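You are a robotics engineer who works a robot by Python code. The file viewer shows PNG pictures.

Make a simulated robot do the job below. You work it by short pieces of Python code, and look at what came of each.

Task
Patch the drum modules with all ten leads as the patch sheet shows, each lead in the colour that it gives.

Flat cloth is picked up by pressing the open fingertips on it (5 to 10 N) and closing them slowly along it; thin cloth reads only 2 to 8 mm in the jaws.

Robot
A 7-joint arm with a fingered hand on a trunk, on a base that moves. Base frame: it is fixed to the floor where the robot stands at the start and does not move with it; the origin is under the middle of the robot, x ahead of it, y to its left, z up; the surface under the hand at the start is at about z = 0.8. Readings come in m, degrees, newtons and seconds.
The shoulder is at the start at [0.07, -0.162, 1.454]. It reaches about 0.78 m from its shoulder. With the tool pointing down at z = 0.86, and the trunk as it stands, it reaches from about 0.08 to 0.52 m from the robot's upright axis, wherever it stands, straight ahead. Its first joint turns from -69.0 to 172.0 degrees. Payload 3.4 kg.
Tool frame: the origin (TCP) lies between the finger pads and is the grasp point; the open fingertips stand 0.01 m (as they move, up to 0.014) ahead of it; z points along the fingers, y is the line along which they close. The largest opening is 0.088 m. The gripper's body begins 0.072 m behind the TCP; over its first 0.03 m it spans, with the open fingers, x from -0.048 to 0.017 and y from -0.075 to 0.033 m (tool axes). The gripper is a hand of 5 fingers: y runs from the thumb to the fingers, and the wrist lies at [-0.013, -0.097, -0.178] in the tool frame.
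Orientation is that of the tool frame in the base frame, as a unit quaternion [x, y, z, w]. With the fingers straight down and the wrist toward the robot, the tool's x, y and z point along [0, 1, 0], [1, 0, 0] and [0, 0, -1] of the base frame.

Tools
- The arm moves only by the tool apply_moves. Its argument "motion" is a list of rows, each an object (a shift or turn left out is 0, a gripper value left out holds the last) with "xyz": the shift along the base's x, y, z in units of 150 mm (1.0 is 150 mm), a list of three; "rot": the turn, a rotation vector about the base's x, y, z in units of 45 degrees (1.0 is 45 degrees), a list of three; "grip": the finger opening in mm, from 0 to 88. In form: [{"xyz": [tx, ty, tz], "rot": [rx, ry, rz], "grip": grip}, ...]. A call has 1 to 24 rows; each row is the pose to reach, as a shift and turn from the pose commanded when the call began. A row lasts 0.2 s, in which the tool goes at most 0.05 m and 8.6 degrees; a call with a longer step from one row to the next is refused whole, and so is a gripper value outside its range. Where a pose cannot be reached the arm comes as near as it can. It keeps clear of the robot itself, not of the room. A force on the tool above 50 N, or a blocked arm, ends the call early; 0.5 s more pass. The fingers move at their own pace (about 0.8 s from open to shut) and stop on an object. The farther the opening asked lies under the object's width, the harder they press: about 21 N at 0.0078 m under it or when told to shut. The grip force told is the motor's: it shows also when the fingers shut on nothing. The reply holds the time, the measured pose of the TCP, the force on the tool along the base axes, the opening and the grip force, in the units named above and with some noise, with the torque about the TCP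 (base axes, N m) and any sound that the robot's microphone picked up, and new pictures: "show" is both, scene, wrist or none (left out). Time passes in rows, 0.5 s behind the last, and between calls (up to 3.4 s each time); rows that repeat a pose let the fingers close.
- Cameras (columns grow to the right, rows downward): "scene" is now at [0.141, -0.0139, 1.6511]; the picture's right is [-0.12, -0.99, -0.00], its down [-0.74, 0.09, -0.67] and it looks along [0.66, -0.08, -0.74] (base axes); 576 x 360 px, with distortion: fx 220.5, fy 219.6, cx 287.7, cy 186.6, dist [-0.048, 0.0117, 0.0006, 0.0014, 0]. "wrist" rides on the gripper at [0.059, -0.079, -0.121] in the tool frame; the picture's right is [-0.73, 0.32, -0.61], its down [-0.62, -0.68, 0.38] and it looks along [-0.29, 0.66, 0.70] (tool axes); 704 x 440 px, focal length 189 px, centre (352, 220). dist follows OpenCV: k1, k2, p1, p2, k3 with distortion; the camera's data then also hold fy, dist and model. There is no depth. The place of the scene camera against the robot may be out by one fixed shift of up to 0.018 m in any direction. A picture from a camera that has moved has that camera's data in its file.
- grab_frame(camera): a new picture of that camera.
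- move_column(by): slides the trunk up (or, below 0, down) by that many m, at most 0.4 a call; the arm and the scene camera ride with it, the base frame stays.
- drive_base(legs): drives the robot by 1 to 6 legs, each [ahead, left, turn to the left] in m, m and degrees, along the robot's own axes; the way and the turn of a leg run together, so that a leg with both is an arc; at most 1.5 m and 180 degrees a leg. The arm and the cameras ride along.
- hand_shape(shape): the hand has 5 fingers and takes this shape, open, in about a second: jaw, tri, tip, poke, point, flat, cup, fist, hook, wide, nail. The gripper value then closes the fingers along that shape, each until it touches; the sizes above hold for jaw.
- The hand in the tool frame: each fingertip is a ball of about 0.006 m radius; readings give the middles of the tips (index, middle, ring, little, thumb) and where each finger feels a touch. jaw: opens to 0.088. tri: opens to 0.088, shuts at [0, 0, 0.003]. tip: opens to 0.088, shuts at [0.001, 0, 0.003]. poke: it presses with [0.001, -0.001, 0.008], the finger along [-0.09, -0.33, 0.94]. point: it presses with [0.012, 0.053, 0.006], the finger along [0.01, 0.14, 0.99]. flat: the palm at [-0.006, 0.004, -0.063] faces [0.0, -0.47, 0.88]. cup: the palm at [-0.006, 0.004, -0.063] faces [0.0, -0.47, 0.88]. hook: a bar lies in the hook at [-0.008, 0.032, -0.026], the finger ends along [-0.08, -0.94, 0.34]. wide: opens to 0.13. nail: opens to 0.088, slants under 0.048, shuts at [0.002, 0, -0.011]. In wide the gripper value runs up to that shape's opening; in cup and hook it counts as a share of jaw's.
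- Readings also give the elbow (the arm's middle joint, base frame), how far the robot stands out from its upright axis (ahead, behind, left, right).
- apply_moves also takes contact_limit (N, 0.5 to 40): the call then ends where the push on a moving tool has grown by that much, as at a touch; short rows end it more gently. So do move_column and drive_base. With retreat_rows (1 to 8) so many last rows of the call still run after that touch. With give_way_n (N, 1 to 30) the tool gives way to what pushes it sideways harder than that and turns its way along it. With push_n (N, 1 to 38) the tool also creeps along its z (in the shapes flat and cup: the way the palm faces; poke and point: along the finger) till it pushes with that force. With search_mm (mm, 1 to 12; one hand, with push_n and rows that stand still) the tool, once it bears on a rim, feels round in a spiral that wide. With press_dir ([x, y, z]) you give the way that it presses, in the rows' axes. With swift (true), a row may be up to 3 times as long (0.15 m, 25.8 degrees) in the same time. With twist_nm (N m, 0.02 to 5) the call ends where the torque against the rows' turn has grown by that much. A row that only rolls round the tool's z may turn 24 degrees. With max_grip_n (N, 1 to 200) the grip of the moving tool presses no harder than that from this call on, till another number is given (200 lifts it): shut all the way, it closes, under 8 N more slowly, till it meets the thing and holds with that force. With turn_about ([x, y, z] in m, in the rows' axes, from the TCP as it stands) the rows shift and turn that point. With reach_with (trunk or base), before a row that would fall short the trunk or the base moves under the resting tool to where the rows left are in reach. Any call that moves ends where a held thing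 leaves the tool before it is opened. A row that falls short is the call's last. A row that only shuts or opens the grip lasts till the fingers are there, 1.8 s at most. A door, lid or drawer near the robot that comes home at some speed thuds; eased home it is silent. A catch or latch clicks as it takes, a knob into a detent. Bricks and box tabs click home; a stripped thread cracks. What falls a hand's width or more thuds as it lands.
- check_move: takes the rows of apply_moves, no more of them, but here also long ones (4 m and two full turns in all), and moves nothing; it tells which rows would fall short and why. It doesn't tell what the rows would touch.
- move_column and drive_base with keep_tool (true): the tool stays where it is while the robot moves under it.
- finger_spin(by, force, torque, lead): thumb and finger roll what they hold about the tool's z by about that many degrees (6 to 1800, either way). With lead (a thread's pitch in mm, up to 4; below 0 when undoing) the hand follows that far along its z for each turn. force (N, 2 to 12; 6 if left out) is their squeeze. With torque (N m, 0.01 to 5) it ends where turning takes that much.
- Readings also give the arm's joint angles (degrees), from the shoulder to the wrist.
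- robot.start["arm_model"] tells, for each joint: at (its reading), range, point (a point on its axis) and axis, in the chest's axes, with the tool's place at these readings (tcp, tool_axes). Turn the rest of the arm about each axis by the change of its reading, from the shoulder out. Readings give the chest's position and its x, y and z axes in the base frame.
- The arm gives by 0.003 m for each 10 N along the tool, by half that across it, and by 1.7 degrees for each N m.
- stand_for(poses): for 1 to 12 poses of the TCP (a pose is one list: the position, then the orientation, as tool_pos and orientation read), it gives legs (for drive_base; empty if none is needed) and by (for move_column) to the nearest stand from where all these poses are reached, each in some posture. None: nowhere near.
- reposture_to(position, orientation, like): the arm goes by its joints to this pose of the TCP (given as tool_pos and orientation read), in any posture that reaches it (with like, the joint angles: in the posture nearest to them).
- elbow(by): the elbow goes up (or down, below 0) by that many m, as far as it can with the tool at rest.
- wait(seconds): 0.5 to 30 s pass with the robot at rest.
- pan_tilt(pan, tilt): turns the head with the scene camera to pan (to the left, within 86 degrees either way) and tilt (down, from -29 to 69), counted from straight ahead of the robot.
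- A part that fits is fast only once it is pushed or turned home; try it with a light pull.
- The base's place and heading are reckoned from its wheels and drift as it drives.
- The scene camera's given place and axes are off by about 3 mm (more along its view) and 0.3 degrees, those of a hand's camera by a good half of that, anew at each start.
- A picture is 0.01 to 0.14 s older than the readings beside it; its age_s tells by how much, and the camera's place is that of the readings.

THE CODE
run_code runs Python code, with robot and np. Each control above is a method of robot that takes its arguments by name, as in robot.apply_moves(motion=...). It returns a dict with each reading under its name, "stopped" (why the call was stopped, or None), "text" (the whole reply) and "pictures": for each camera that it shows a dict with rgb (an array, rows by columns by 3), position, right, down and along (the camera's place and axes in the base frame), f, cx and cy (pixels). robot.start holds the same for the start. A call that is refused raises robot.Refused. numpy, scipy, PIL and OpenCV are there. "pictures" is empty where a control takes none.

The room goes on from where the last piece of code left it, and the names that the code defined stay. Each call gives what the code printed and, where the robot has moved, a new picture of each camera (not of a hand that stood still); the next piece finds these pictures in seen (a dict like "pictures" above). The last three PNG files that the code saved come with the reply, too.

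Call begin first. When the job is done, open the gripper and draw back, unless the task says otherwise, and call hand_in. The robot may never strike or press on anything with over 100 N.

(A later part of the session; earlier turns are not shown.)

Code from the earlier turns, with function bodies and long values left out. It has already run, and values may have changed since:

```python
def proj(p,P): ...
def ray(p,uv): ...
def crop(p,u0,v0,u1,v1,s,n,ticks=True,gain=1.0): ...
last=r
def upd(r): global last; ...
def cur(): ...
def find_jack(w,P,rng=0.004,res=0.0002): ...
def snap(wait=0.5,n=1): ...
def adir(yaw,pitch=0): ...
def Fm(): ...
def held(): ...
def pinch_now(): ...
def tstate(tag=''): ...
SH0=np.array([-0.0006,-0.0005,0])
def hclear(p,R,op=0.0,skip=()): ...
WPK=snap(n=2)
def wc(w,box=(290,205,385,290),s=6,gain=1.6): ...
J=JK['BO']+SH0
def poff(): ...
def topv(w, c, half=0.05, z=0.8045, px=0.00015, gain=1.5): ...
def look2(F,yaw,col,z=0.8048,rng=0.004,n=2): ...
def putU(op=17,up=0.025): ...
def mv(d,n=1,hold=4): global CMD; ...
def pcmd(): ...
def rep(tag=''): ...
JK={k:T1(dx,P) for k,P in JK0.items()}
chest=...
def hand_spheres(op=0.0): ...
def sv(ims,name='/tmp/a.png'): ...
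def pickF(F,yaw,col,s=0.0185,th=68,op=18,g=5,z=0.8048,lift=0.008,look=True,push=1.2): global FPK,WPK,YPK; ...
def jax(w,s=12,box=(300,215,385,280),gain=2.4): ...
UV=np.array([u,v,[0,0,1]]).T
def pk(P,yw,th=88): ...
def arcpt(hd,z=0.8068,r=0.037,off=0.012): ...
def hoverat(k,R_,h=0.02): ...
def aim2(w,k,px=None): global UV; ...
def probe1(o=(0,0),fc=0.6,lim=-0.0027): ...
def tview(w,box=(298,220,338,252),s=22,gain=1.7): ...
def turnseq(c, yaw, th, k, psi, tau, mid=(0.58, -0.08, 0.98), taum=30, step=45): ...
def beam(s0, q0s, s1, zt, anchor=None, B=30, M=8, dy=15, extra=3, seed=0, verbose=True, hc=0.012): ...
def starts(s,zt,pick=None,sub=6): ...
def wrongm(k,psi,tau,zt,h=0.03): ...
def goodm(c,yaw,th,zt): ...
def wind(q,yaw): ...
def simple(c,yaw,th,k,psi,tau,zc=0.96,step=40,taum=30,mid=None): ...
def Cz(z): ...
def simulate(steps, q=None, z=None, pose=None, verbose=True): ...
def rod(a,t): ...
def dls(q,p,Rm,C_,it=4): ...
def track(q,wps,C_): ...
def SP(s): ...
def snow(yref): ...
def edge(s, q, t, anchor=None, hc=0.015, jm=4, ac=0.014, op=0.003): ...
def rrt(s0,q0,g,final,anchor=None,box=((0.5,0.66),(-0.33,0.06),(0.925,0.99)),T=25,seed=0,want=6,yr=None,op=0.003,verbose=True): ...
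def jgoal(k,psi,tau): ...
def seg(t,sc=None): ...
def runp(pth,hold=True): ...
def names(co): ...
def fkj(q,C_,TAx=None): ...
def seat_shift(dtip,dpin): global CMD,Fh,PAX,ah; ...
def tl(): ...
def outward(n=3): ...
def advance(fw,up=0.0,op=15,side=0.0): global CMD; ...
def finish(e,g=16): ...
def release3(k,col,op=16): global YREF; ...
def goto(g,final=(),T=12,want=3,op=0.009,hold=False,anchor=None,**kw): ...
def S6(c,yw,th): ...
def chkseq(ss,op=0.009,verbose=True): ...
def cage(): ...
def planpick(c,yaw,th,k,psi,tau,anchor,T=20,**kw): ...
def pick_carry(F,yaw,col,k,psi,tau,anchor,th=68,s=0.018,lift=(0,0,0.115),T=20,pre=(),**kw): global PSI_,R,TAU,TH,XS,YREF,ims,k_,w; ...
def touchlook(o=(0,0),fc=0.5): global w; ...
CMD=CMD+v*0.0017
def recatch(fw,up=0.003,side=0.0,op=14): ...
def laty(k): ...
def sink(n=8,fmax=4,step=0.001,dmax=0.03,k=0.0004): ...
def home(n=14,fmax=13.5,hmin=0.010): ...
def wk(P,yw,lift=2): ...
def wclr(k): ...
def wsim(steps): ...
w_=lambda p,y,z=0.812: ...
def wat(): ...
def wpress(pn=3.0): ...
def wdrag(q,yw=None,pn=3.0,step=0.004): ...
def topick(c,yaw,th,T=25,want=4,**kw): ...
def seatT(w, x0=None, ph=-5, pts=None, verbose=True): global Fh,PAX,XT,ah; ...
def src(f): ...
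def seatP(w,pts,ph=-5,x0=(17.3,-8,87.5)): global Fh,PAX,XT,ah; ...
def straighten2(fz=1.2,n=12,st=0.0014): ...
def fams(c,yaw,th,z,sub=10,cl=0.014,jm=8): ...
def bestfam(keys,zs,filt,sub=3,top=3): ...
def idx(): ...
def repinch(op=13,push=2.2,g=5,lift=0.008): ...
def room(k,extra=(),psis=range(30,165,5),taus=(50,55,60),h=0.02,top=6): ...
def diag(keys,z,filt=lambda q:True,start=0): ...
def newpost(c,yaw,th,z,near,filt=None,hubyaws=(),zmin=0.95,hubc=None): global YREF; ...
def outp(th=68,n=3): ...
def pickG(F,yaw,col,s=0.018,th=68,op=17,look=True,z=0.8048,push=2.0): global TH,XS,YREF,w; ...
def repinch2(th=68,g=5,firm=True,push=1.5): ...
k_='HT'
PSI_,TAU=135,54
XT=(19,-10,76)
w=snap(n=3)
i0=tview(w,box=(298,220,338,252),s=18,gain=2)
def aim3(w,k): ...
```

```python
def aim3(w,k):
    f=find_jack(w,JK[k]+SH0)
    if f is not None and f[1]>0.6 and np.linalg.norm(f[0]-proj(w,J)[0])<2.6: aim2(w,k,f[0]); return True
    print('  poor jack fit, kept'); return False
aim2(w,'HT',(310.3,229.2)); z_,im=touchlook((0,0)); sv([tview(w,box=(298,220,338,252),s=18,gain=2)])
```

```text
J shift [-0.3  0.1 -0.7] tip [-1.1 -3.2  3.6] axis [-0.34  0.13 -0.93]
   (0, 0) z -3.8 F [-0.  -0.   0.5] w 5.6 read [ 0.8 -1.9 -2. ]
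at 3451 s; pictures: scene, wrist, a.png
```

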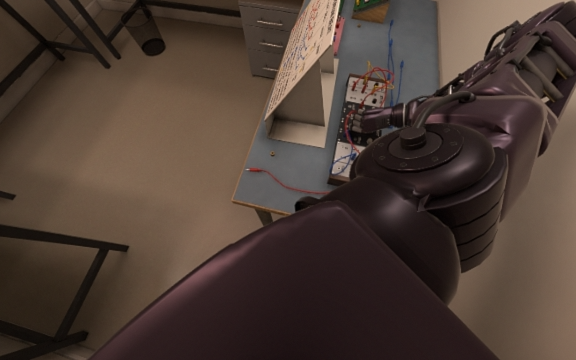

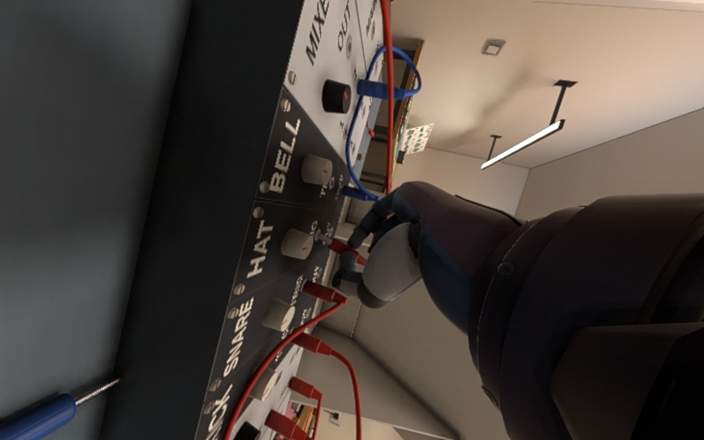

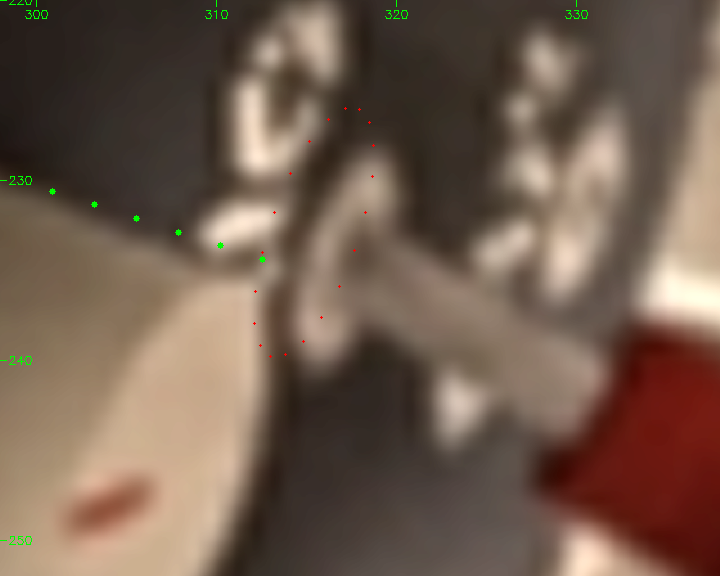

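```python
def upright(fz=1.1,ns=4,extra=0.0):
    global w
    print('  pinch',np.round(pcmd()@UV*1000,1)); ok=straighten2(fz=fz)
    for i in range(ns):
        if not ok: break
        mv(np.r_[laty(0.0004)[:2],-0.0009],hold=3); rep('sink')
        if Fm()[2]>2.2 or last['grip_width']<0.003: break
    w=snap(n=2,wait=0); o_=outward(2); p_,R_=cur(); T_=np.array(last['fingertips'])[[0,4]].mean(0); print('  outward',o_,'mid',np.round((p_+R_.apply(T_)-J)@np.array([adir(PSI_),adir(PSI_+90),[0,0,1]]).T*1000,1)); sv([jax(w,s=10,gain=2.0)]); return ok
upright()
```

```text
pinch [11.  -4.2 26.6]
  str pinch cmd 9.7 -3.7 h 26.1 read 8.9 -4.6 26.8 | F 0.0 0.1 1.2 w 5.2 g 4 
  str pinch cmd 8.4 -3.2 h 26.1 read 7.0 -4.4 28.0 | F -0.0 -0.3 0.5 w 4.7 g 3 
  str pinch cmd 7.0 -2.7 h 25.6 read 6.6 -4.1 27.6 | F 0.2 -0.0 1.4 w 5.0 g 4 
  str pinch cmd 5.8 -2.2 h 25.6 read 5.1 -3.0 26.7 | F 0.1 -0.1 1.8 w 5.4 g 4 
  str pinch cmd 4.5 -1.7 h 26.0 read 2.8 -2.9 27.8 | F -0.0 -0.1 -0.1 w 5.1 g 3 
  str pinch cmd 3.1 -1.2 h 25.5 read 2.0 -1.7 26.5 | F 0.3 0.2 0.8 w 5.1 g 4 
  str pinch cmd 1.8 -0.7 h 25.5 read 0.7 -2.5 26.7 | F 0.1 0.0 0.2 w 5.0 g 4 
  str pinch cmd 0.5 -0.2 h 25.0 read 1.1 -0.6 25.7 | F 0.1 0.3 0.7 w 5.0 g 4 
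  str pinch cmd 0.0 0.0 h 25.0 read 0.3 -0.4 25.6 | F -0.0 0.3 0.8 w 5.0 g 4 
  sink pinch cmd 0.0 0.0 h 24.1 read 0.3 -0.4 25.6 | F 0.3 0.1 1.1 w 5.0 g 4 
  sink pinch cmd 0.1 -0.0 h 23.2 read -0.6 -1.6 24.7 | F 0.2 0.5 2.0 w 4.2 g 4 
  sink pinch cmd 0.0 0.0 h 22.3 read -0.6 0.3 25.1 | F 0.2 -0.0 2.2 w 3.8 g 4 
  sink pinch cmd 0.0 0.0 h 21.4 read 0.1 -0.1 22.6 | F -0.0 0.8 2.0 w 3.3 g 8 
  outward 0.0077298071954078045 mid [-2.  -0.7 25.2]
at 3467 s; pictures: scene, wrist, a.png
```

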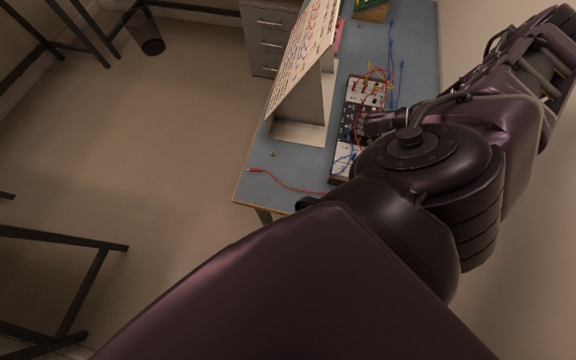

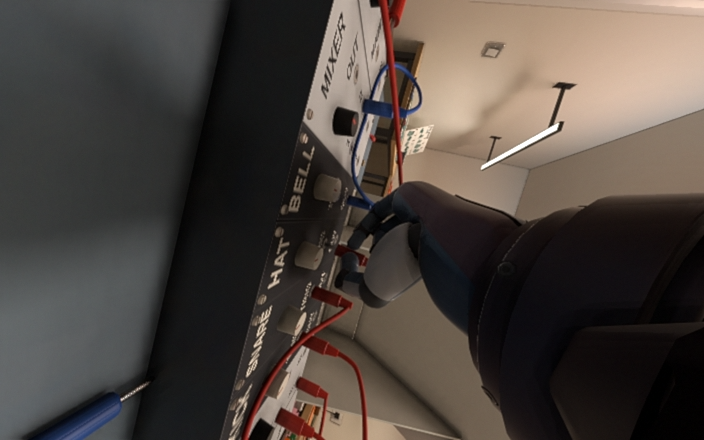

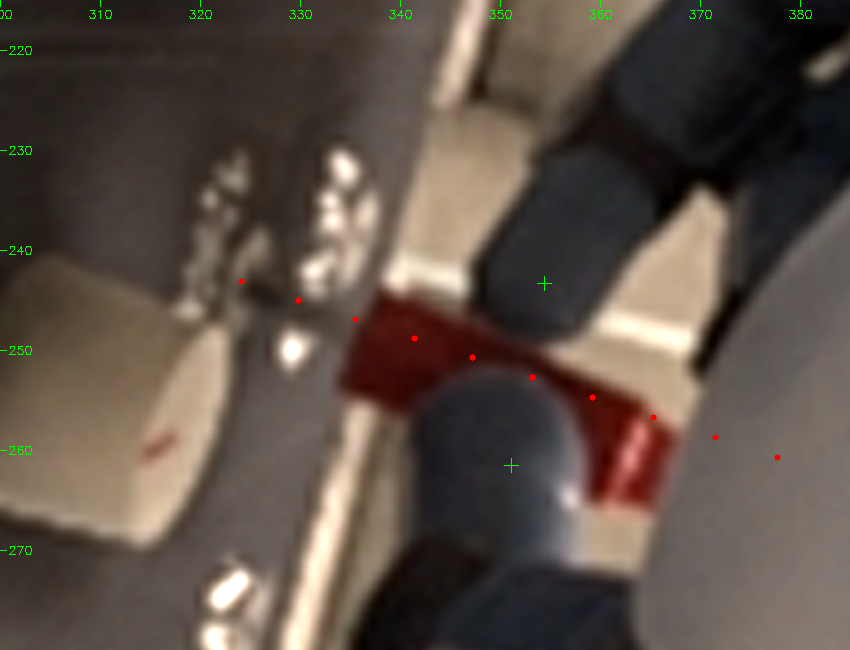

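```python
def mid():
    p_,R_=cur(); T_=np.array(last['fingertips'])[[0,4]].mean(0); return (p_+R_.apply(T_)-J)@np.array([adir(PSI_),adir(PSI_+90),[0,0,1]]).T
def recatch2(fw,up=0.003,side=0.0,op=14,g=6):
    global w
    p_,R_=cur(); d=adir(PSI_)*fw+adir(PSI_+90)*side+[0,0,up]; rm=hclear(p_+d,R_,op/2000,skip=(k_,))
    advance(fw,up,op,side); upd(robot.apply_moves(motion=[{'grip':0}]*6,max_grip_n=g)); tstate('  shut'); o=[];m=[]
    for i in range(4):
        if i: upd(robot.wait(seconds=0.5))
        o.append(outward(1) or 0); m.append(mid())
    w=snap(n=2); m=np.mean(m,0); print('  room',rm,'outward %.1f'%(np.mean(o)*1000),'mid(fw,left,h)',np.round(m*1000,1),'F',np.round(Fm(),1)); sv([jax(w,s=10,gain=2.0)]); return np.mean(o),m
o_,m_=recatch2(0.006,up=0.004)
```

```text
shut w 6.7 f 5.8 Fz 0.2 sep 18.5 I[ 2.6 10.3 -9.7] T[  2.5  -8.  -12.6] t0[-0.4 -2.8 -1.3] t4[-0.3  5.2  0.8]
  room (0.0118, 'BO') outward 1.0 mid(fw,left,h) [ 4.7  1.6 28.3] F [-0.1  0.1 -0.2]
at 3474 s; pictures: scene, wrist, a.png
```

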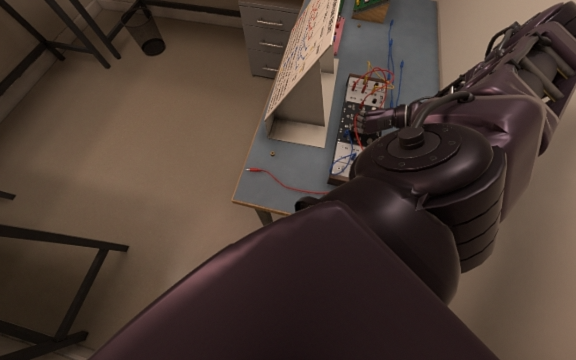

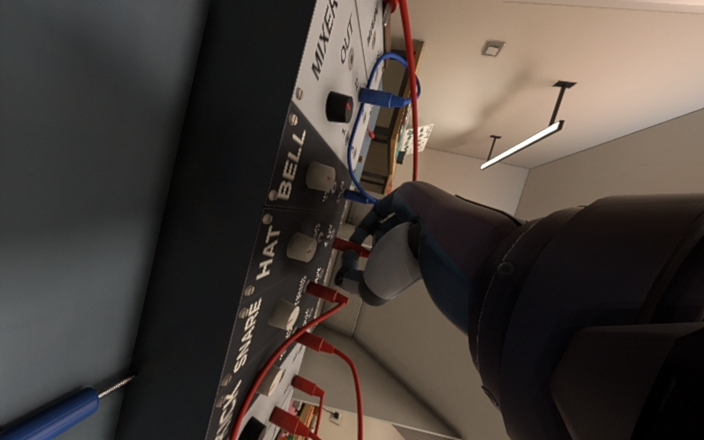

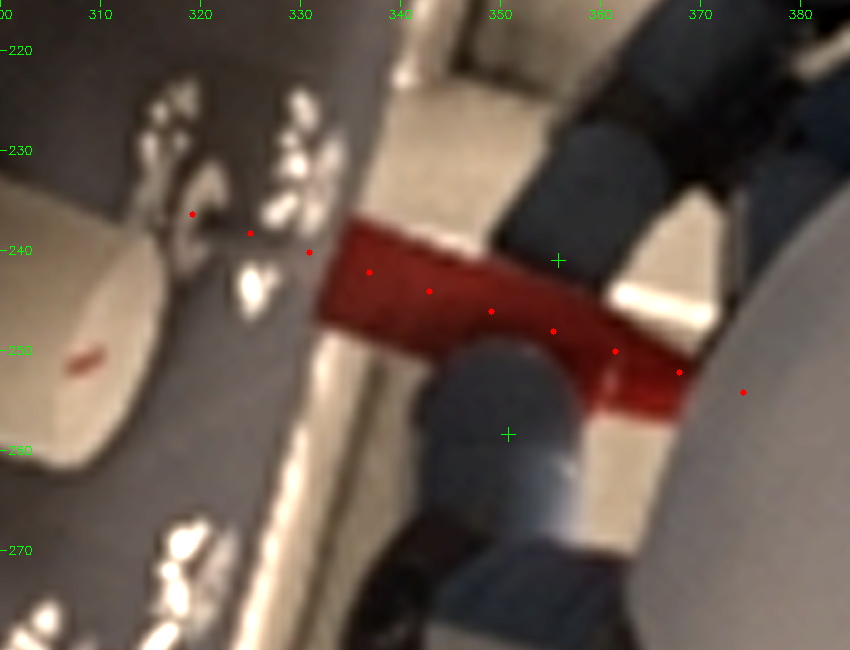

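```python
def fin2(o,m,g=16):
    global w
    e=adir(PSI_)*(m[0]+o*0.5)+adir(PSI_+90)*m[1]+[0,0,m[2]]; ok,wa,wb=finish(e,g); print(ok,np.round(mid()*1000,1)); w=wb; sv([jax(wa,s=8,gain=2),jax(wb,s=8,gain=2)]); return ok
ok=fin2(o_,m_)
```

```text
str pinch cmd 3.8 -1.3 h 27.8 read 0.7 -1.6 29.1 | F 0.5 -0.1 1.5 w 6.7 g 6 
  str pinch cmd 2.4 -0.8 h 27.8 read 0.6 -1.2 29.4 | F 0.5 -0.2 0.0 w 6.6 g 6 
  str pinch cmd 1.1 -0.4 h 27.3 read -0.4 0.1 27.7 | F 0.7 0.2 1.0 w 6.6 g 6 
  str pinch cmd 0.0 0.0 h 26.8 read -2.3 1.2 27.5 | F 1.0 -0.0 1.6 w 6.6 g 6 
   pinch cmd 0.0 0.0 h 25.8 read -2.8 1.1 27.6 | F 0.4 -0.1 2.7 w 6.6 g 6 
   pinch cmd 0.0 -0.1 h 24.8 read -2.5 1.1 25.1 | F 0.7 0.0 2.8 w 6.6 g 6 
   pinch cmd 0.0 -0.1 h 23.8 read -2.0 1.1 25.2 | F 0.9 0.3 2.7 w 6.7 g 6 
 w 6.7 f 5.7 Fz 2.7 sep 17.7 I[  3.1   9.6 -11.4] T[  2.5  -8.  -12.6] t0[-0.1 -2.9  0.5] t4[0.4 5.1 0.7]
   pinch cmd 0.0 0.0 h 23.3 read -0.5 0.5 24.3 | F 0.7 -0.3 2.2 w 6.1 g 16 
   pinch cmd 0.0 -0.1 h 21.8 read -1.1 1.3 24.1 | F 0.4 -1.3 3.5 w 6.1 g 16 
   pinch cmd -0.2 -0.3 h 20.3 read -1.1 -0.0 21.9 | F 1.0 -0.9 5.8 w 6.3 g 16 
   pinch cmd -0.3 -0.3 h 19.4 read -1.6 0.2 21.4 | F 1.7 -1.2 7.8 w 6.3 g 16 
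   pinch cmd -0.3 -0.3 h 18.4 read -1.0 0.2 21.4 | F 2.1 -0.3 9.2 w 6.4 g 16 
   pinch cmd 0.1 -0.0 h 17.3 read -0.7 0.3 21.2 | F 1.5 -0.6 9.4 w 6.7 g 16 
   pinch cmd -0.0 -0.0 h 16.3 read -0.9 1.4 21.1 | F 1.8 -2.0 10.9 w 6.7 g 16 
   pinch cmd -0.0 -0.0 h 15.3 read -0.7 -0.2 20.2 | F 1.7 -2.2 12.1 w 6.7 g 16 
   pinch cmd -0.2 -0.3 h 14.3 read -0.6 -0.5 20.0 | F 1.7 -1.6 11.8 w 6.8 g 16 
   pinch cmd -0.3 -0.3 h 13.4 read -1.3 1.6 18.0 | F 1.6 -1.8 13.1 w 6.8 g 16 
   pinch cmd -0.2 -0.2 h 12.4 read -1.5 1.7 15.6 | F 0.8 -1.6 8.4 w 6.8 g 16 ['heard: snap']
 w 6.8 f 16.2 Fz 8.4 sep 17.1 I[  3.1   9.6 -11.4] T[  0.   -7.2 -12.6] t0[ 0.1 -3.1  2. ] t4[0.4 4.2 1.1]
True [-2.3  0.5 16.8]
at 3497 s; pictures: scene, wrist, a.png
```

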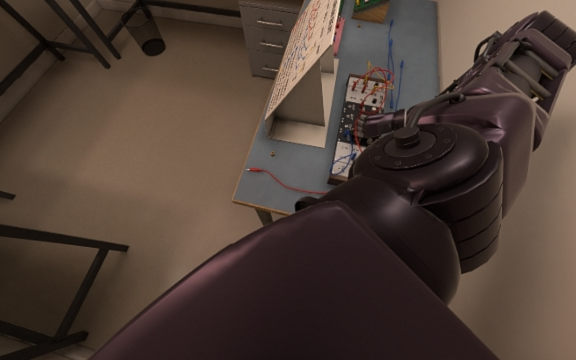

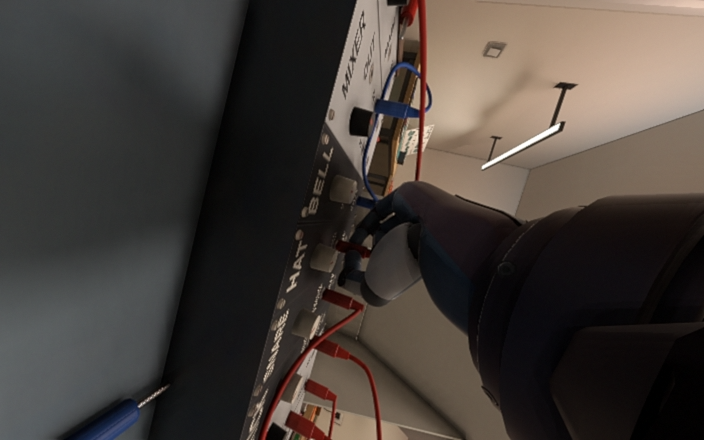

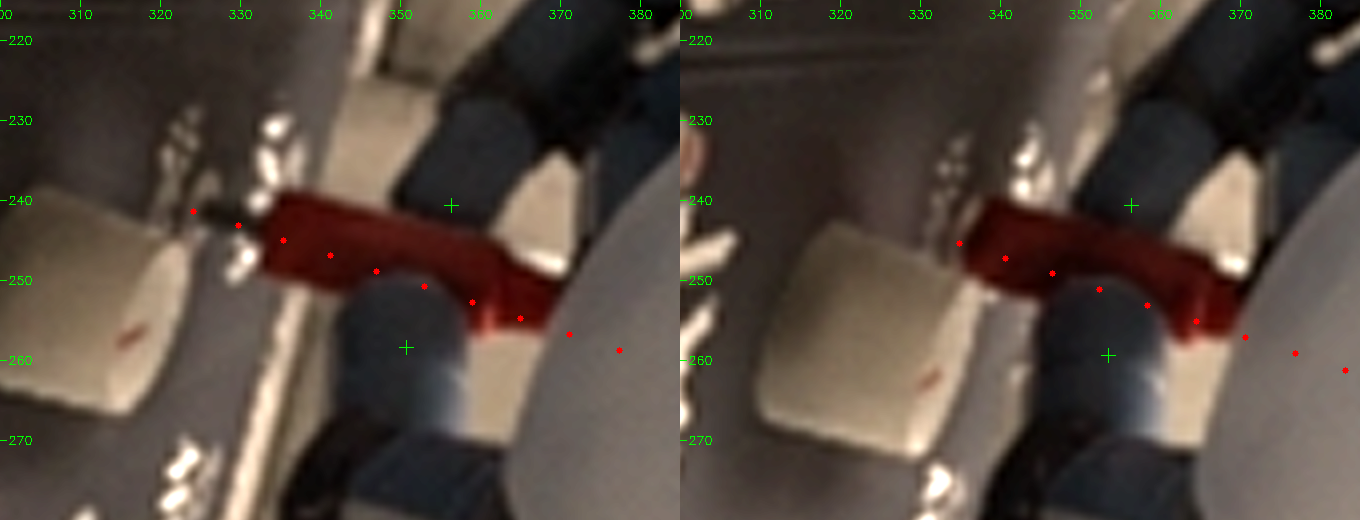

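```python
def home(n=15,fmax=13.5,hmin=0.010):
    tot=0
    for i in range(n):
        f=Fm(); a=f@adir(PSI_); da=np.clip(a*0.0003,-0.0005,0.0005)*(abs(a)>0.8)*(abs(tot)<0.0022); tot+=da
        mv(np.r_[(laty(0.0004)+adir(PSI_)*da)[:2],-0.0015 if f[2]<5 else -0.001],hold=3); sn=rep()
        if sn:
            for j in range(3):
                if Fm()[2]<7: mv([0,0,-0.001],hold=3); rep('after')
            return True
        if Fm()[2]>fmax or not held() or poff()[2]<hmin or last['grip_width']<0.0018: return False
    return False
release3('HT','r'); ss=[S6([0.54,-0.19,0.99],315,105),S6([0.61,-0.27,0.99],310,88)]
if chkseq(ss): runp(ss,False)
w=snap(n=3); sv([topv(w,(0.58,-0.32),half=0.16,px=0.0004)])
```

```text
out ([(0.0096, 'knob'), (0.0232, 'knob')], np.float64(17.151341751729746), np.float64(0.051441988478448664))
  released None [-0.3  0.5 -0.3] [41.6, 105.2, -97.4, 89.0, 4.0, 47.3, 2.9] 0.05199999999999999
    [0.54, -0.19, 0.99, 315.0, 105.0, 1.258] m 27 arm 52 hand 69 HT [28, 114, -82, 95, -12, 54, 29]
    [0.61, -0.27, 0.99, 310.0, 88.0, 1.258] m 26 arm 55 hand 64 wall [22, 121, -91, 103, -12, 55, 32]
   [0.54, -0.19, 0.99, 315.0, 105.0, 1.26] w 16.8 f 0.0 [28, 114, -82, 96, -11, 54, 28] 0.059
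   [0.61, -0.27, 0.99, 310.0, 88.0, 1.26] w 16.8 f 0.2 [20, 121, -90, 104, -11, 54, 32] 0.057
at 3511 s; pictures: scene, wrist, a.png
```

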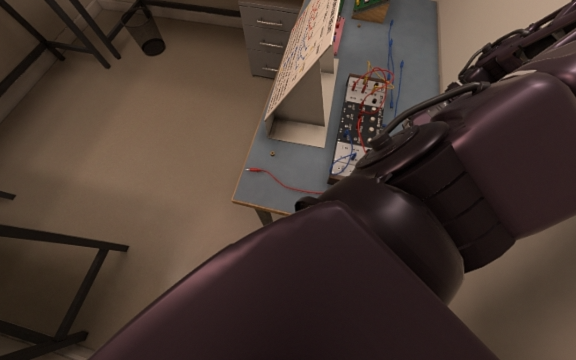

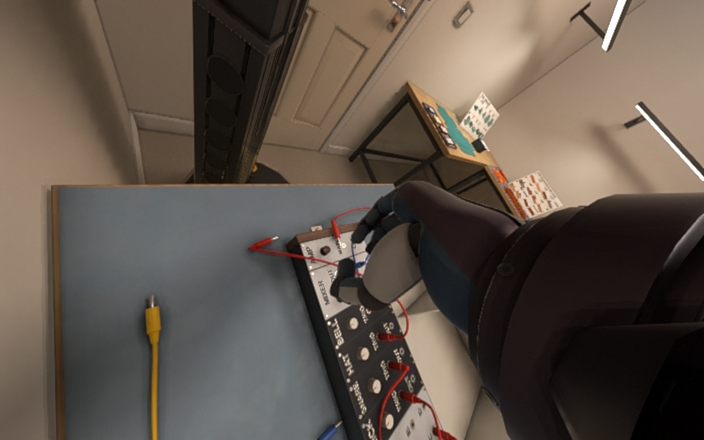

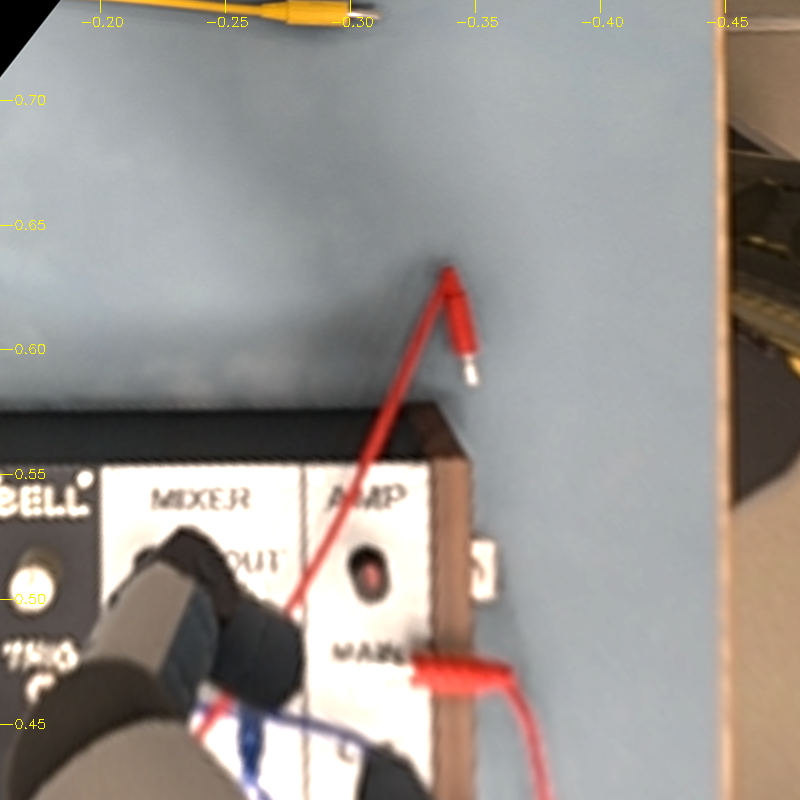

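```python
F,yaw,rms,w=look2(np.array([0.598,-0.347,0.8048]),192,'r',rng=0.008); wA=w; z=chest()[0][2]
root=F-adir(yaw)*0.036; cp=F-adir(yaw)*0.008; print(root,cp)
for zt in (1.26,1.33,1.40):
    print(zt); ss=[np.r_[0.61,-0.27,0.99,310,88,zt],np.r_[0.61,-0.32,0.97,250,88,zt],np.r_[cp+[0.003,0,0.07],yaw,88,zt],np.r_[cp,yaw,88,zt],np.r_[root+adir(250)*0.028+[0,0,0.01],250,88,zt],np.r_[root+adir(305)*0.028,305,88,zt]]; chkseq(ss,op=0.007)
sv([IML])
```

```text
plug [ 0.6018 -0.3486  0.8048] yaw 194.8 rms 0.21 | edge [-0.6 -0.3] -1.6
[ 0.6366 -0.3394  0.8048] [ 0.6095 -0.3466  0.8048]
1.26
    [0.61, -0.27, 0.99, 310.0, 88.0, 1.26] m 26 arm 57 hand 64 wall [21, 120, -90, 103, -11, 55, 32]
    [0.61, -0.32, 0.97, 250.0, 88.0, 1.26] m 14 arm -3 hand 39 wall [46, 133, -122, 122, 24, 23, 33]
    [0.612, -0.347, 0.875, 194.765, 88.0, 1.26] m -50 arm -1000 hand 35 case [75, 145, -138, 127, 34, -2, 29]
    [0.609, -0.347, 0.805, 194.765, 88.0, 1.26] m -50 arm -1000 hand 13 case [75, 145, -138, 127, 34, -2, 29]
    [0.627, -0.366, 0.815, 250.0, 88.0, 1.26] m -50 arm -1000 hand 8 case [75, 145, -138, 127, 34, -2, 29]
    [0.653, -0.362, 0.805, 305.0, 88.0, 1.26] m -50 arm -1000 hand 14 wall [75, 145, -138, 127, 34, -2, 29]
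1.33
    [0.61, -0.27, 0.99, 310.0, 88.0, 1.33] m 28 arm 57 hand 64 wall [22, 109, -96, 96, -9, 49, 27]
    [0.61, -0.32, 0.97, 250.0, 88.0, 1.33] m 11 arm -6 hand 39 wall [57, 121, -136, 114, 43, 22, 12]
    [0.612, -0.347, 0.875, 194.765, 88.0, 1.33] m -50 arm -1000 hand 35 case [75, 130, -147, 115, 51, 12, 6]
    [0.609, -0.347, 0.805, 194.765, 88.0, 1.33] m -50 arm -1000 hand 13 case [75, 130, -147, 115, 51, 12, 6]
    [0.627, -0.366, 0.815, 250.0, 88.0, 1.33] m -50 arm -1000 hand 8 case [75, 130, -147, 115, 51, 12, 6]
    [0.653, -0.362, 0.805, 305.0, 88.0, 1.33] m -50 arm -1000 hand 14 wall [75, 130, -147, 115, 51, 12, 6]
1.4
    [0.61, -0.27, 0.99, 310.0, 88.0, 1.4] m 28 arm 57 hand 64 wall [24, 96, -103, 85, -3, 47, 21]
    [0.61, -0.32, 0.97, 250.0, 88.0, 1.4] m 17 arm 41 hand 39 wall [27, 94, -130, 103, 82, 47, -14]
    [0.612, -0.347, 0.875, 194.765, 88.0, 1.4] m 8 arm 43 hand 35 case [9, 69, -120, 99, 138, 73, -5]
    [0.609, -0.347, 0.805, 194.765, 88.0, 1.4] m 9 arm 91 hand 13 case [4, 57, -114, 80, 140, 66, 0]
    [0.627, -0.366, 0.815, 250.0, 88.0, 1.4] m 15 arm 25 hand 8 case [5, 59, -126, 66, 97, 63, -8]
    [0.653, -0.362, 0.805, 305.0, 88.0, 1.4] m 15 arm 14 hand 14 wall [10, 55, -132, 46, 54, 59, -13]
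at 3513 s; pictures: scene, wrist, a.png
```

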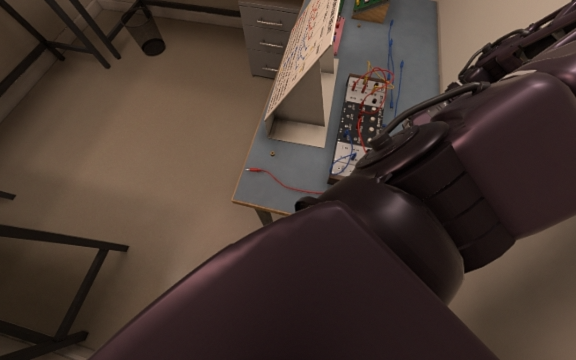

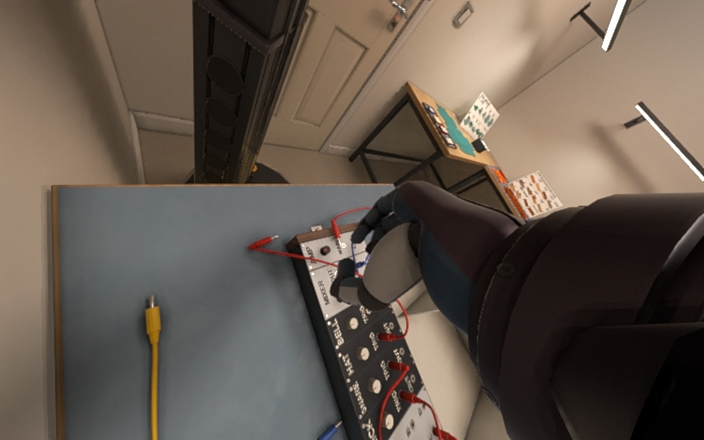

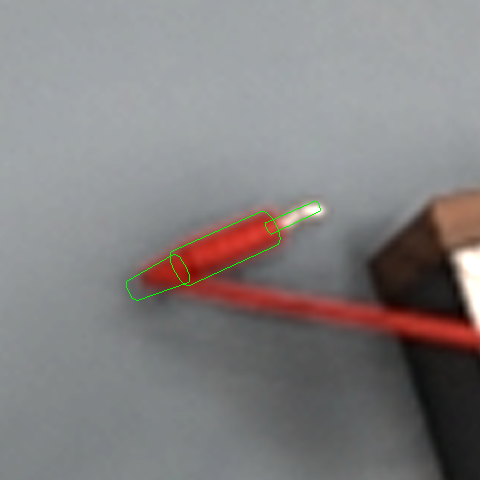

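```python
zt=1.39; ss=[np.r_[0.61,-0.27,0.99,310,88,zt],np.r_[0.61,-0.32,0.96,250,88,zt],np.r_[cp+[0.006,-0.004,0.065],yaw,86,zt]]
if chkseq(ss+[np.r_[cp,yaw,88,zt],np.r_[root+adir(250)*0.028+[0,0,0.01],250,88,zt],np.r_[root+adir(305)*0.028,305,88,zt]],op=0.007): runp(ss,False)
F,yaw,rms,w=look2(F,yaw,'r',rng=0.006); wB=w; sv([crop(w,250,180,400,300,6,None,gain=1.7,ticks=True),IML])
```

```text
[0.61, -0.27, 0.99, 310.0, 88.0, 1.39] m 28 arm 57 hand 64 wall [24, 98, -102, 87, -4, 47, 22]
    [0.61, -0.32, 0.96, 250.0, 88.0, 1.39] m 15 arm 41 hand 39 wall [29, 94, -132, 103, 81, 47, -14]
    [0.615, -0.351, 0.87, 194.765, 86.0, 1.39] m 8 arm 42 hand 34 case [8, 70, -121, 100, 135, 73, -2]
    [0.609, -0.347, 0.805, 194.765, 88.0, 1.39] m 8 arm 83 hand 13 case [4, 59, -115, 83, 140, 67, -1]
    [0.627, -0.366, 0.815, 250.0, 88.0, 1.39] m 14 arm 25 hand 8 case [5, 61, -125, 70, 97, 63, -10]
    [0.653, -0.362, 0.805, 305.0, 88.0, 1.39] m 15 arm 14 hand 14 wall [11, 58, -132, 51, 53, 57, -14]
   [0.61, -0.27, 0.99, 310.0, 88.0, 1.39] w 16.8 f 0.1 [24, 99, -103, 88, -5, 47, 22] 0.058
   [0.61, -0.32, 0.96, 250.0, 88.0, 1.39] w 16.8 f 0.1 [29, 93, -133, 102, 83, 48, -15] 0.040
   [0.62, -0.35, 0.87, 194.76, 86.0, 1.39] w 16.8 f 0.0 [4, 69, -115, 98, 135, 72, -3] 0.082
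  plug [ 0.6006 -0.3482  0.8048] yaw 193.9 rms 0.17 | edge [-1.   0.1] -1.2
at 3523 s; pictures: scene, wrist, a.png
```

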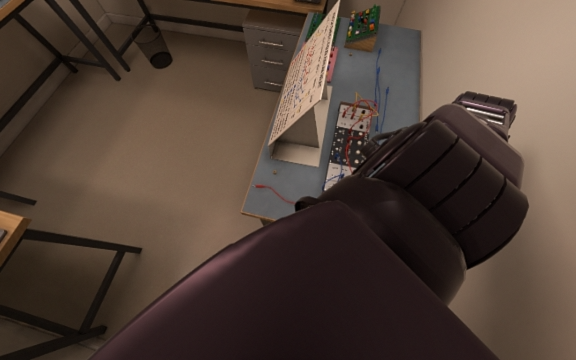

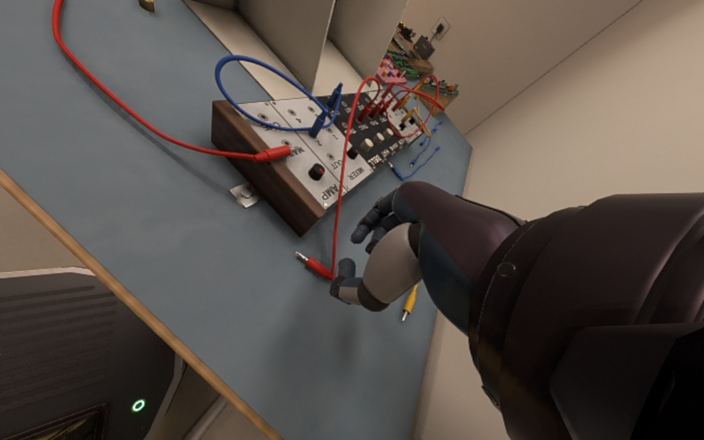

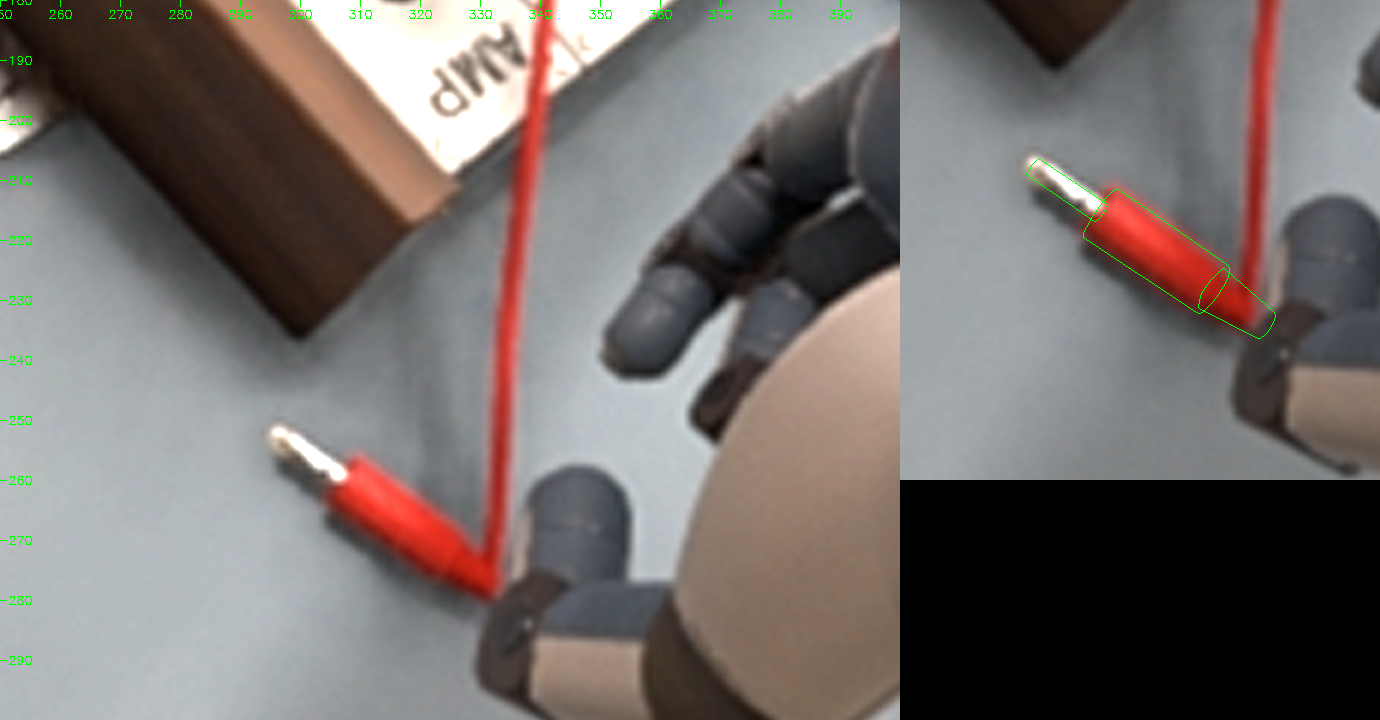

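```python
def plane(w,a,b):
    r1=np.ravel(ray(w,np.array(a,float))); r2=np.ravel(ray(w,np.array(b,float))); n=np.cross(r1,r2); return n/np.linalg.norm(n)
nA=plane(wA,(255,250.8),(300,257)); nB=plane(wB,(332,270),(337,210)); d=np.cross(nA,nB); d/=np.linalg.norm(d); d*=np.sign(d[2]); print(d,np.degrees(np.arctan2(d[1],d[0])),np.degrees(np.arcsin(d[2])))
root=F-adir(yaw)*0.0335; print(root)
S_=hand_spheres(0.007); 
for s_ in (0.005,0.009,0.018):
  for th in (88,100,68):
    p_,R_=SP(np.r_[F-adir(yaw)*s_,yaw,th,0]); P_=p_+R_.apply(S_[:,:3]); t=np.clip((P_-root)@d,0,0.1); dd=np.linalg.norm(P_-root-t[:,None]*d,axis=1)-S_[:,3]-0.002; i=dd.argmin(); print(s_,th,'%.1f'%(dd[i]*1000),np.round(S_[i]*1000),round(t[i],3),hclear(p_,R_,0.007))
```

```text
[-0.6897  0.4827  0.5398] 145.01460287091143 32.66962691080021
[ 0.6331 -0.3402  0.8048]
0.005 88 -5.4 [ -7.  21. -33.   7.] 0.037 (0.0094, 'case')
0.005 100 -7.2 [ -7.  26. -34.   7.] 0.045 (-0.0001, 'case')
0.005 68 -5.1 [ -8.  11. -31.   6.] 0.023 (0.0096, 'table')
0.009 88 -7.9 [  9.  30. -39.   7.] 0.053 (0.0133, 'case')
0.009 100 -4.8 [ -7.  21. -33.   7.] 0.039 (0.0038, 'case')
0.009 68 -2.4 [ -8.  11. -31.   6.] 0.021 (0.0096, 'table')
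0.018 88 -2.2 [  9.  30. -39.   7.] 0.048 (0.0179, 'table')
0.018 100 -7.6 [  9.  30. -39.   7.] 0.05 (0.0121, 'case')
0.018 68 3.3 [ -8.   6. -30.   6.] 0.012 (0.0096, 'table')
at 3523 s; pictures: none, as the robot has not moved
```

```python
ok=pickF(F,yaw,'r',s=0.007,th=86,op=16,look=False,push=1.5,lift=0.004); YREF=yaw; print(ok,pinch_now()); w=snap(n=2); sv([wc(WPK),wc(w)])
```

```text
down -0.5  shut -1.8 w 8.3 f 4.9 Fz 0.9 sep 20.1 I[  3.1   7.9 -10.8] T[  2.2 -12.1 -11.9] t0[ 1.1 -4.5 -0.8] t4[-2.3  5.7  0.8]
  lift w 7.1 f 4.9 Fz -0.2 sep 20.1 I[  3.1   7.9 -10.8] T[  2.2 -12.1 -11.9] t0[ 1.  -4.   1.1] t4[-1.7  5.1  0.4]
True [ 0.6077 -0.3483  0.8102]
at 3531 s; pictures: scene, wrist, a.png
```

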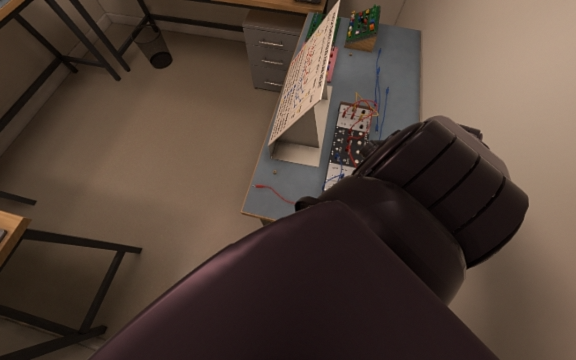

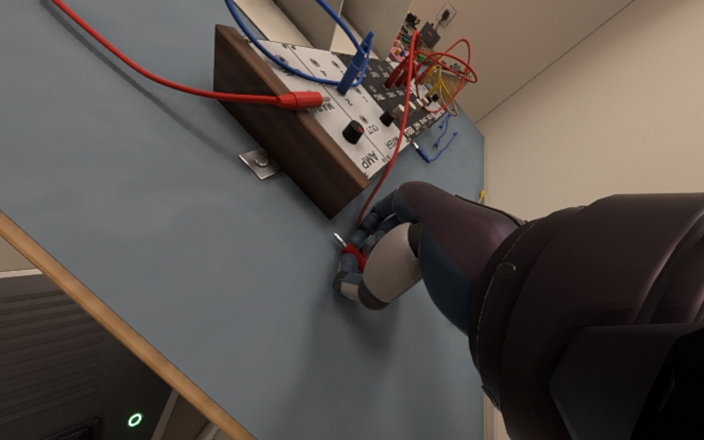

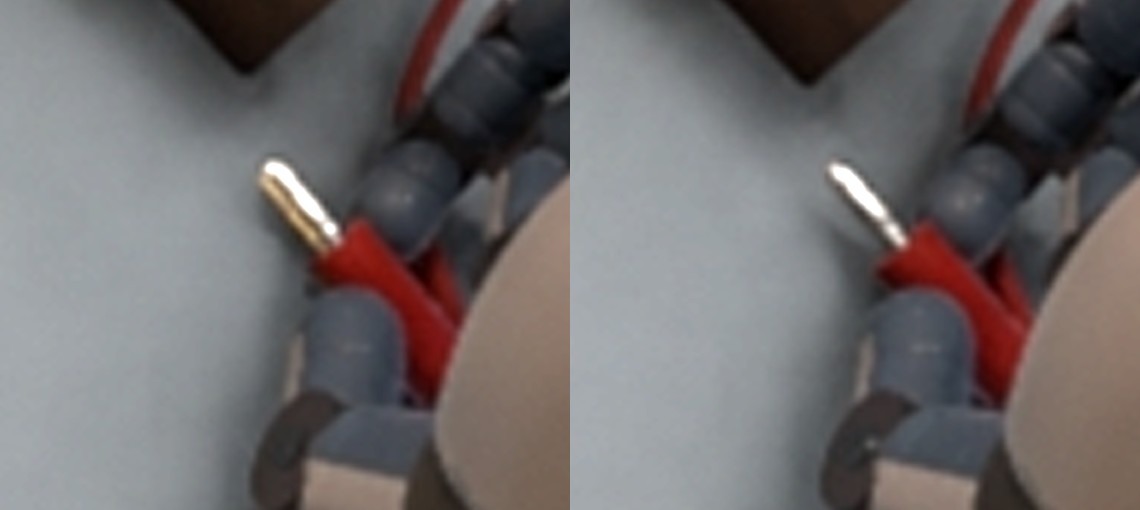

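```python
rt=np.array([0.632,-0.343,0.811]); zt=chest()[0][2]
ss=[np.r_[rt+adir(yw-15)*0.026,yw,86,zt] for yw in (225,255,290,320)]
if chkseq(ss,op=0.004):
    for t in ss: seg(t); tstate()
    p_,R_=putU(op=17,up=0.03); w=snap(n=2); sv([topv(w,(0.64,-0.345),half=0.05,px=0.00016),wc(w)])
```

```text
[0.609, -0.356, 0.811, 225.0, 86.0, 1.397] m 15 arm 52 hand 1 case [3, 59, -118, 74, 113, 63, -4]
    [0.619, -0.366, 0.811, 255.0, 86.0, 1.397] m 19 arm 30 hand 1 case [7, 59, -126, 65, 91, 61, -7]
    [0.634, -0.369, 0.811, 290.0, 86.0, 1.397] m 16 arm 28 hand 15 case [11, 58, -131, 56, 64, 57, -11]
    [0.647, -0.364, 0.811, 320.0, 86.0, 1.397] m 15 arm 26 hand 16 case [17, 59, -132, 54, 37, 51, -14]
at 3531 s; pictures: none, as the robot has not moved
```

```python
ss=[np.r_[0.616,-0.354,0.811,205,86,zt],np.r_[0.622,-0.360,0.811,230,86,zt],np.r_[0.629,-0.368,0.811,258,86,zt],np.r_[0.637,-0.369,0.811,290,86,zt],np.r_[0.647,-0.364,0.811,320,86,zt]]
if chkseq(ss,op=0.004):
    for t in ss: seg(t); tstate()
    p_,R_=putU(op=17,up=0.03); w=snap(n=2); sv([topv(w,(0.64,-0.345),half=0.05,px=0.00016),wc(w)])
```

```text
[0.616, -0.354, 0.811, 205.0, 86.0, 1.397] m 15 arm 67 hand 15 case [1, 59, -114, 79, 128, 66, 0]
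    [0.622, -0.36, 0.811, 230.0, 86.0, 1.397] m 16 arm 36 hand 12 case [1, 59, -119, 71, 109, 63, -3]
    [0.629, -0.368, 0.811, 258.0, 86.0, 1.397] m 18 arm 21 hand 13 case [5, 58, -126, 62, 88, 62, -6]
    [0.637, -0.369, 0.811, 290.0, 86.0, 1.397] m 16 arm 20 hand 18 wall [11, 58, -131, 56, 64, 57, -11]
    [0.647, -0.364, 0.811, 320.0, 86.0, 1.397] m 15 arm 26 hand 18 case [17, 59, -132, 53, 37, 51, -14]
 w 7.1 f 5.1 Fz -0.3 sep 20.1 I[  3.1   7.9 -10.8] T[  2.2 -12.1 -11.9] t0[ 1.6 -4.3  1.2] t4[-1.8  5.1  0.7]
 w 7.0 f 4.9 Fz -0.4 sep 20.1 I[  3.1   7.9 -10.8] T[  2.2 -12.1 -11.9] t0[ 1.5 -3.7  0.7] t4[-1.4  5.6  1.3]
 w 7.0 f 4.5 Fz -0.6 sep 19.1 I[  3.1   7.9 -10.8] T[  1.2 -11.1 -11.3] t0[ 0.6 -3.9  0.6] t4[0.  3.4 0. ]
 w 7.0 f 4.5 Fz 0.2 sep 19.1 I[  3.1   7.9 -10.8] T[  1.2 -11.1 -11.3] t0[ 1.1 -4.1  1.3] t4[-0.4  5.2  0.5]
 w 7.0 f 4.8 Fz 0.5 sep 18.0 I[  3.4   6.8 -11.7] T[  1.2 -11.1 -11.3] t0[ 0.6 -3.3  2.3] t4[-0.6  4.   0.7]
at 3545 s; pictures: scene, wrist, a.png
```

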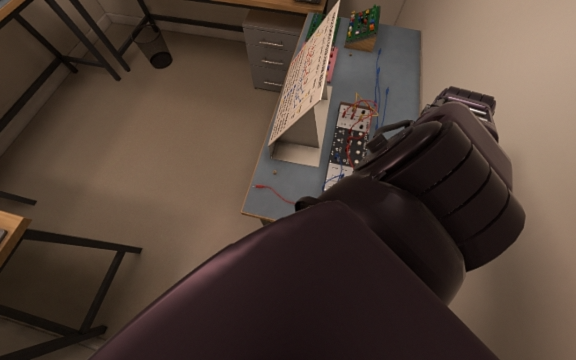

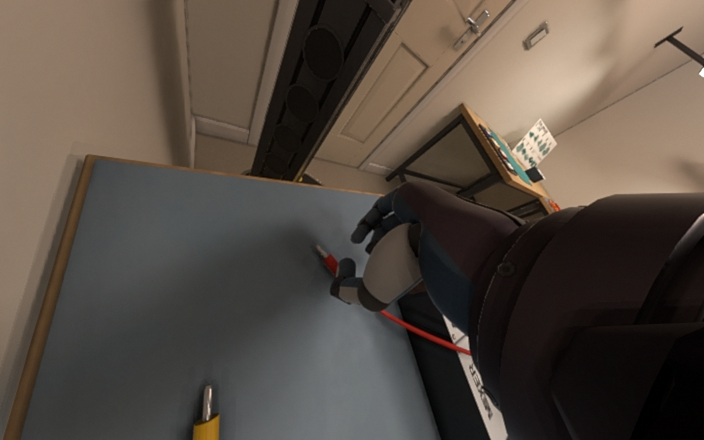

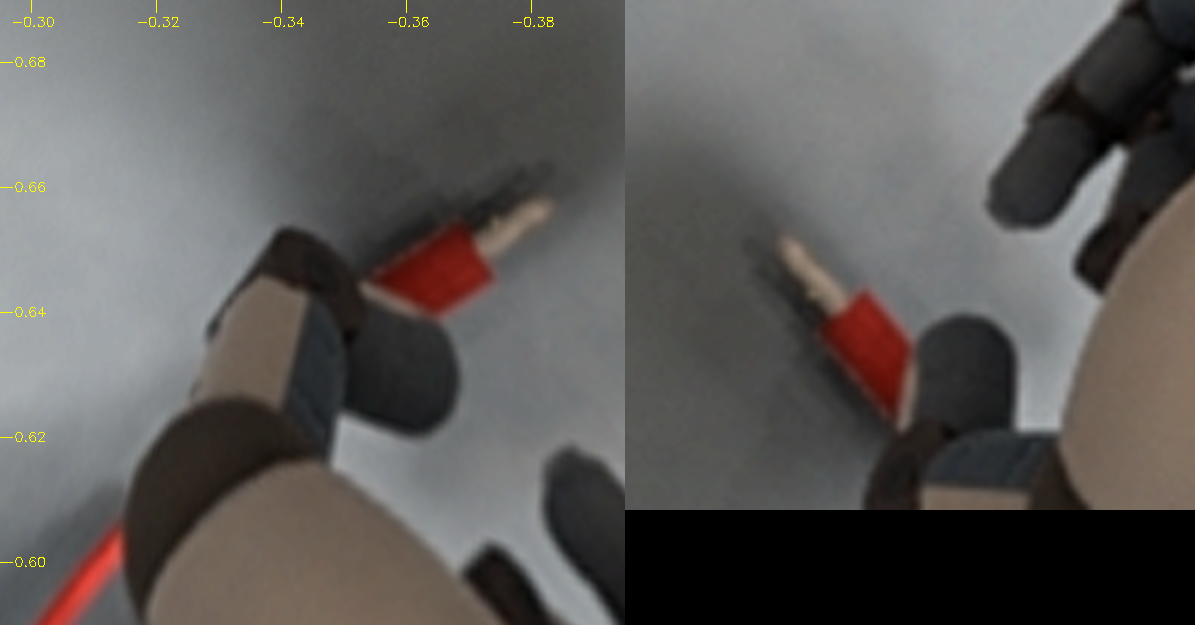

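```python
F=np.array([0.649,-0.372,0.8048]); yaw=304; c=F-adir(yaw)*0.018; YREF=320
ss=[S6(c+[0,0,0.06],310,78),np.r_[c+[0,0,0.06],310,78,1.30],np.r_[c-adir(yaw)*0.012+[0,0,0.035],yaw,68,1.30]]
if chkseq(ss): runp(ss,False)
F,yaw,rms,w=look2(F,yaw,'r',rng=0.006); c=F-adir(yaw)*0.018; anchor=np.r_[JK['HT']+[0,0,0.04],0.315]
ok,pth=planpick(c,yaw,68,'D',125,52,anchor,T=15,box=((0.52,0.64),(-0.33,0.0),(0.955,1.0))); sv([IML])
```

```text
[0.639, -0.357, 0.865, 310.0, 78.0, 1.398] m 20 arm 31 hand 28 case [23, 71, -127, 68, 23, 46, 4]
    [0.639, -0.357, 0.865, 310.0, 78.0, 1.3] m 18 arm 42 hand 35 case [38, 94, -127, 93, -3, 39, 20]
    [0.632, -0.347, 0.84, 304.0, 68.0, 1.3] m 19 arm 48 hand 5 case [36, 84, -128, 81, -1, 47, 32]
   [0.64, -0.36, 0.86, 310.0, 78.0, 1.4] w 17.4 f 0.0 [21, 71, -124, 69, 21, 44, 6] 0.044
   [0.64, -0.36, 0.86, 310.0, 78.0, 1.3] w 17.4 f 0.1 [33, 93, -123, 93, -2, 38, 20] 0.043
   [0.63, -0.35, 0.84, 304.0, 68.0, 1.3] w 17.4 f 0.1 [32, 84, -123, 81, -1, 47, 32] 0.060
  plug [ 0.6511 -0.3709  0.8048] yaw 301.1 rms 0.09 | edge [-0.1  0.2] -1.1
    [0.642, -0.355, 0.835, 301.122, 68.0, 1.302] m 24 arm 49 hand 9 case [28, 83, -123, 79, 6, 48, 28]
    [0.642, -0.355, 0.805, 301.122, 68.0, 1.302] m 24 arm 49 hand 10 table [24, 76, -123, 71, 12, 50, 24]
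    [0.642, -0.355, 0.92, 301.122, 80.0, 1.302] m 24 arm 34 hand 14 case [29, 105, -118, 101, 1, 40, 20]
  nodes 9 solutions 6 2s
  margin 7 end [ 36.  99. -79.  72.  15.  48.   0.]
     [0.64, -0.36, 0.92, 301.12, 80.0, 1.11]
     [0.46, -0.03, 0.94, 305.0, 130.0, 1.11]
at 3549 s; pictures: scene, wrist, a.png
```

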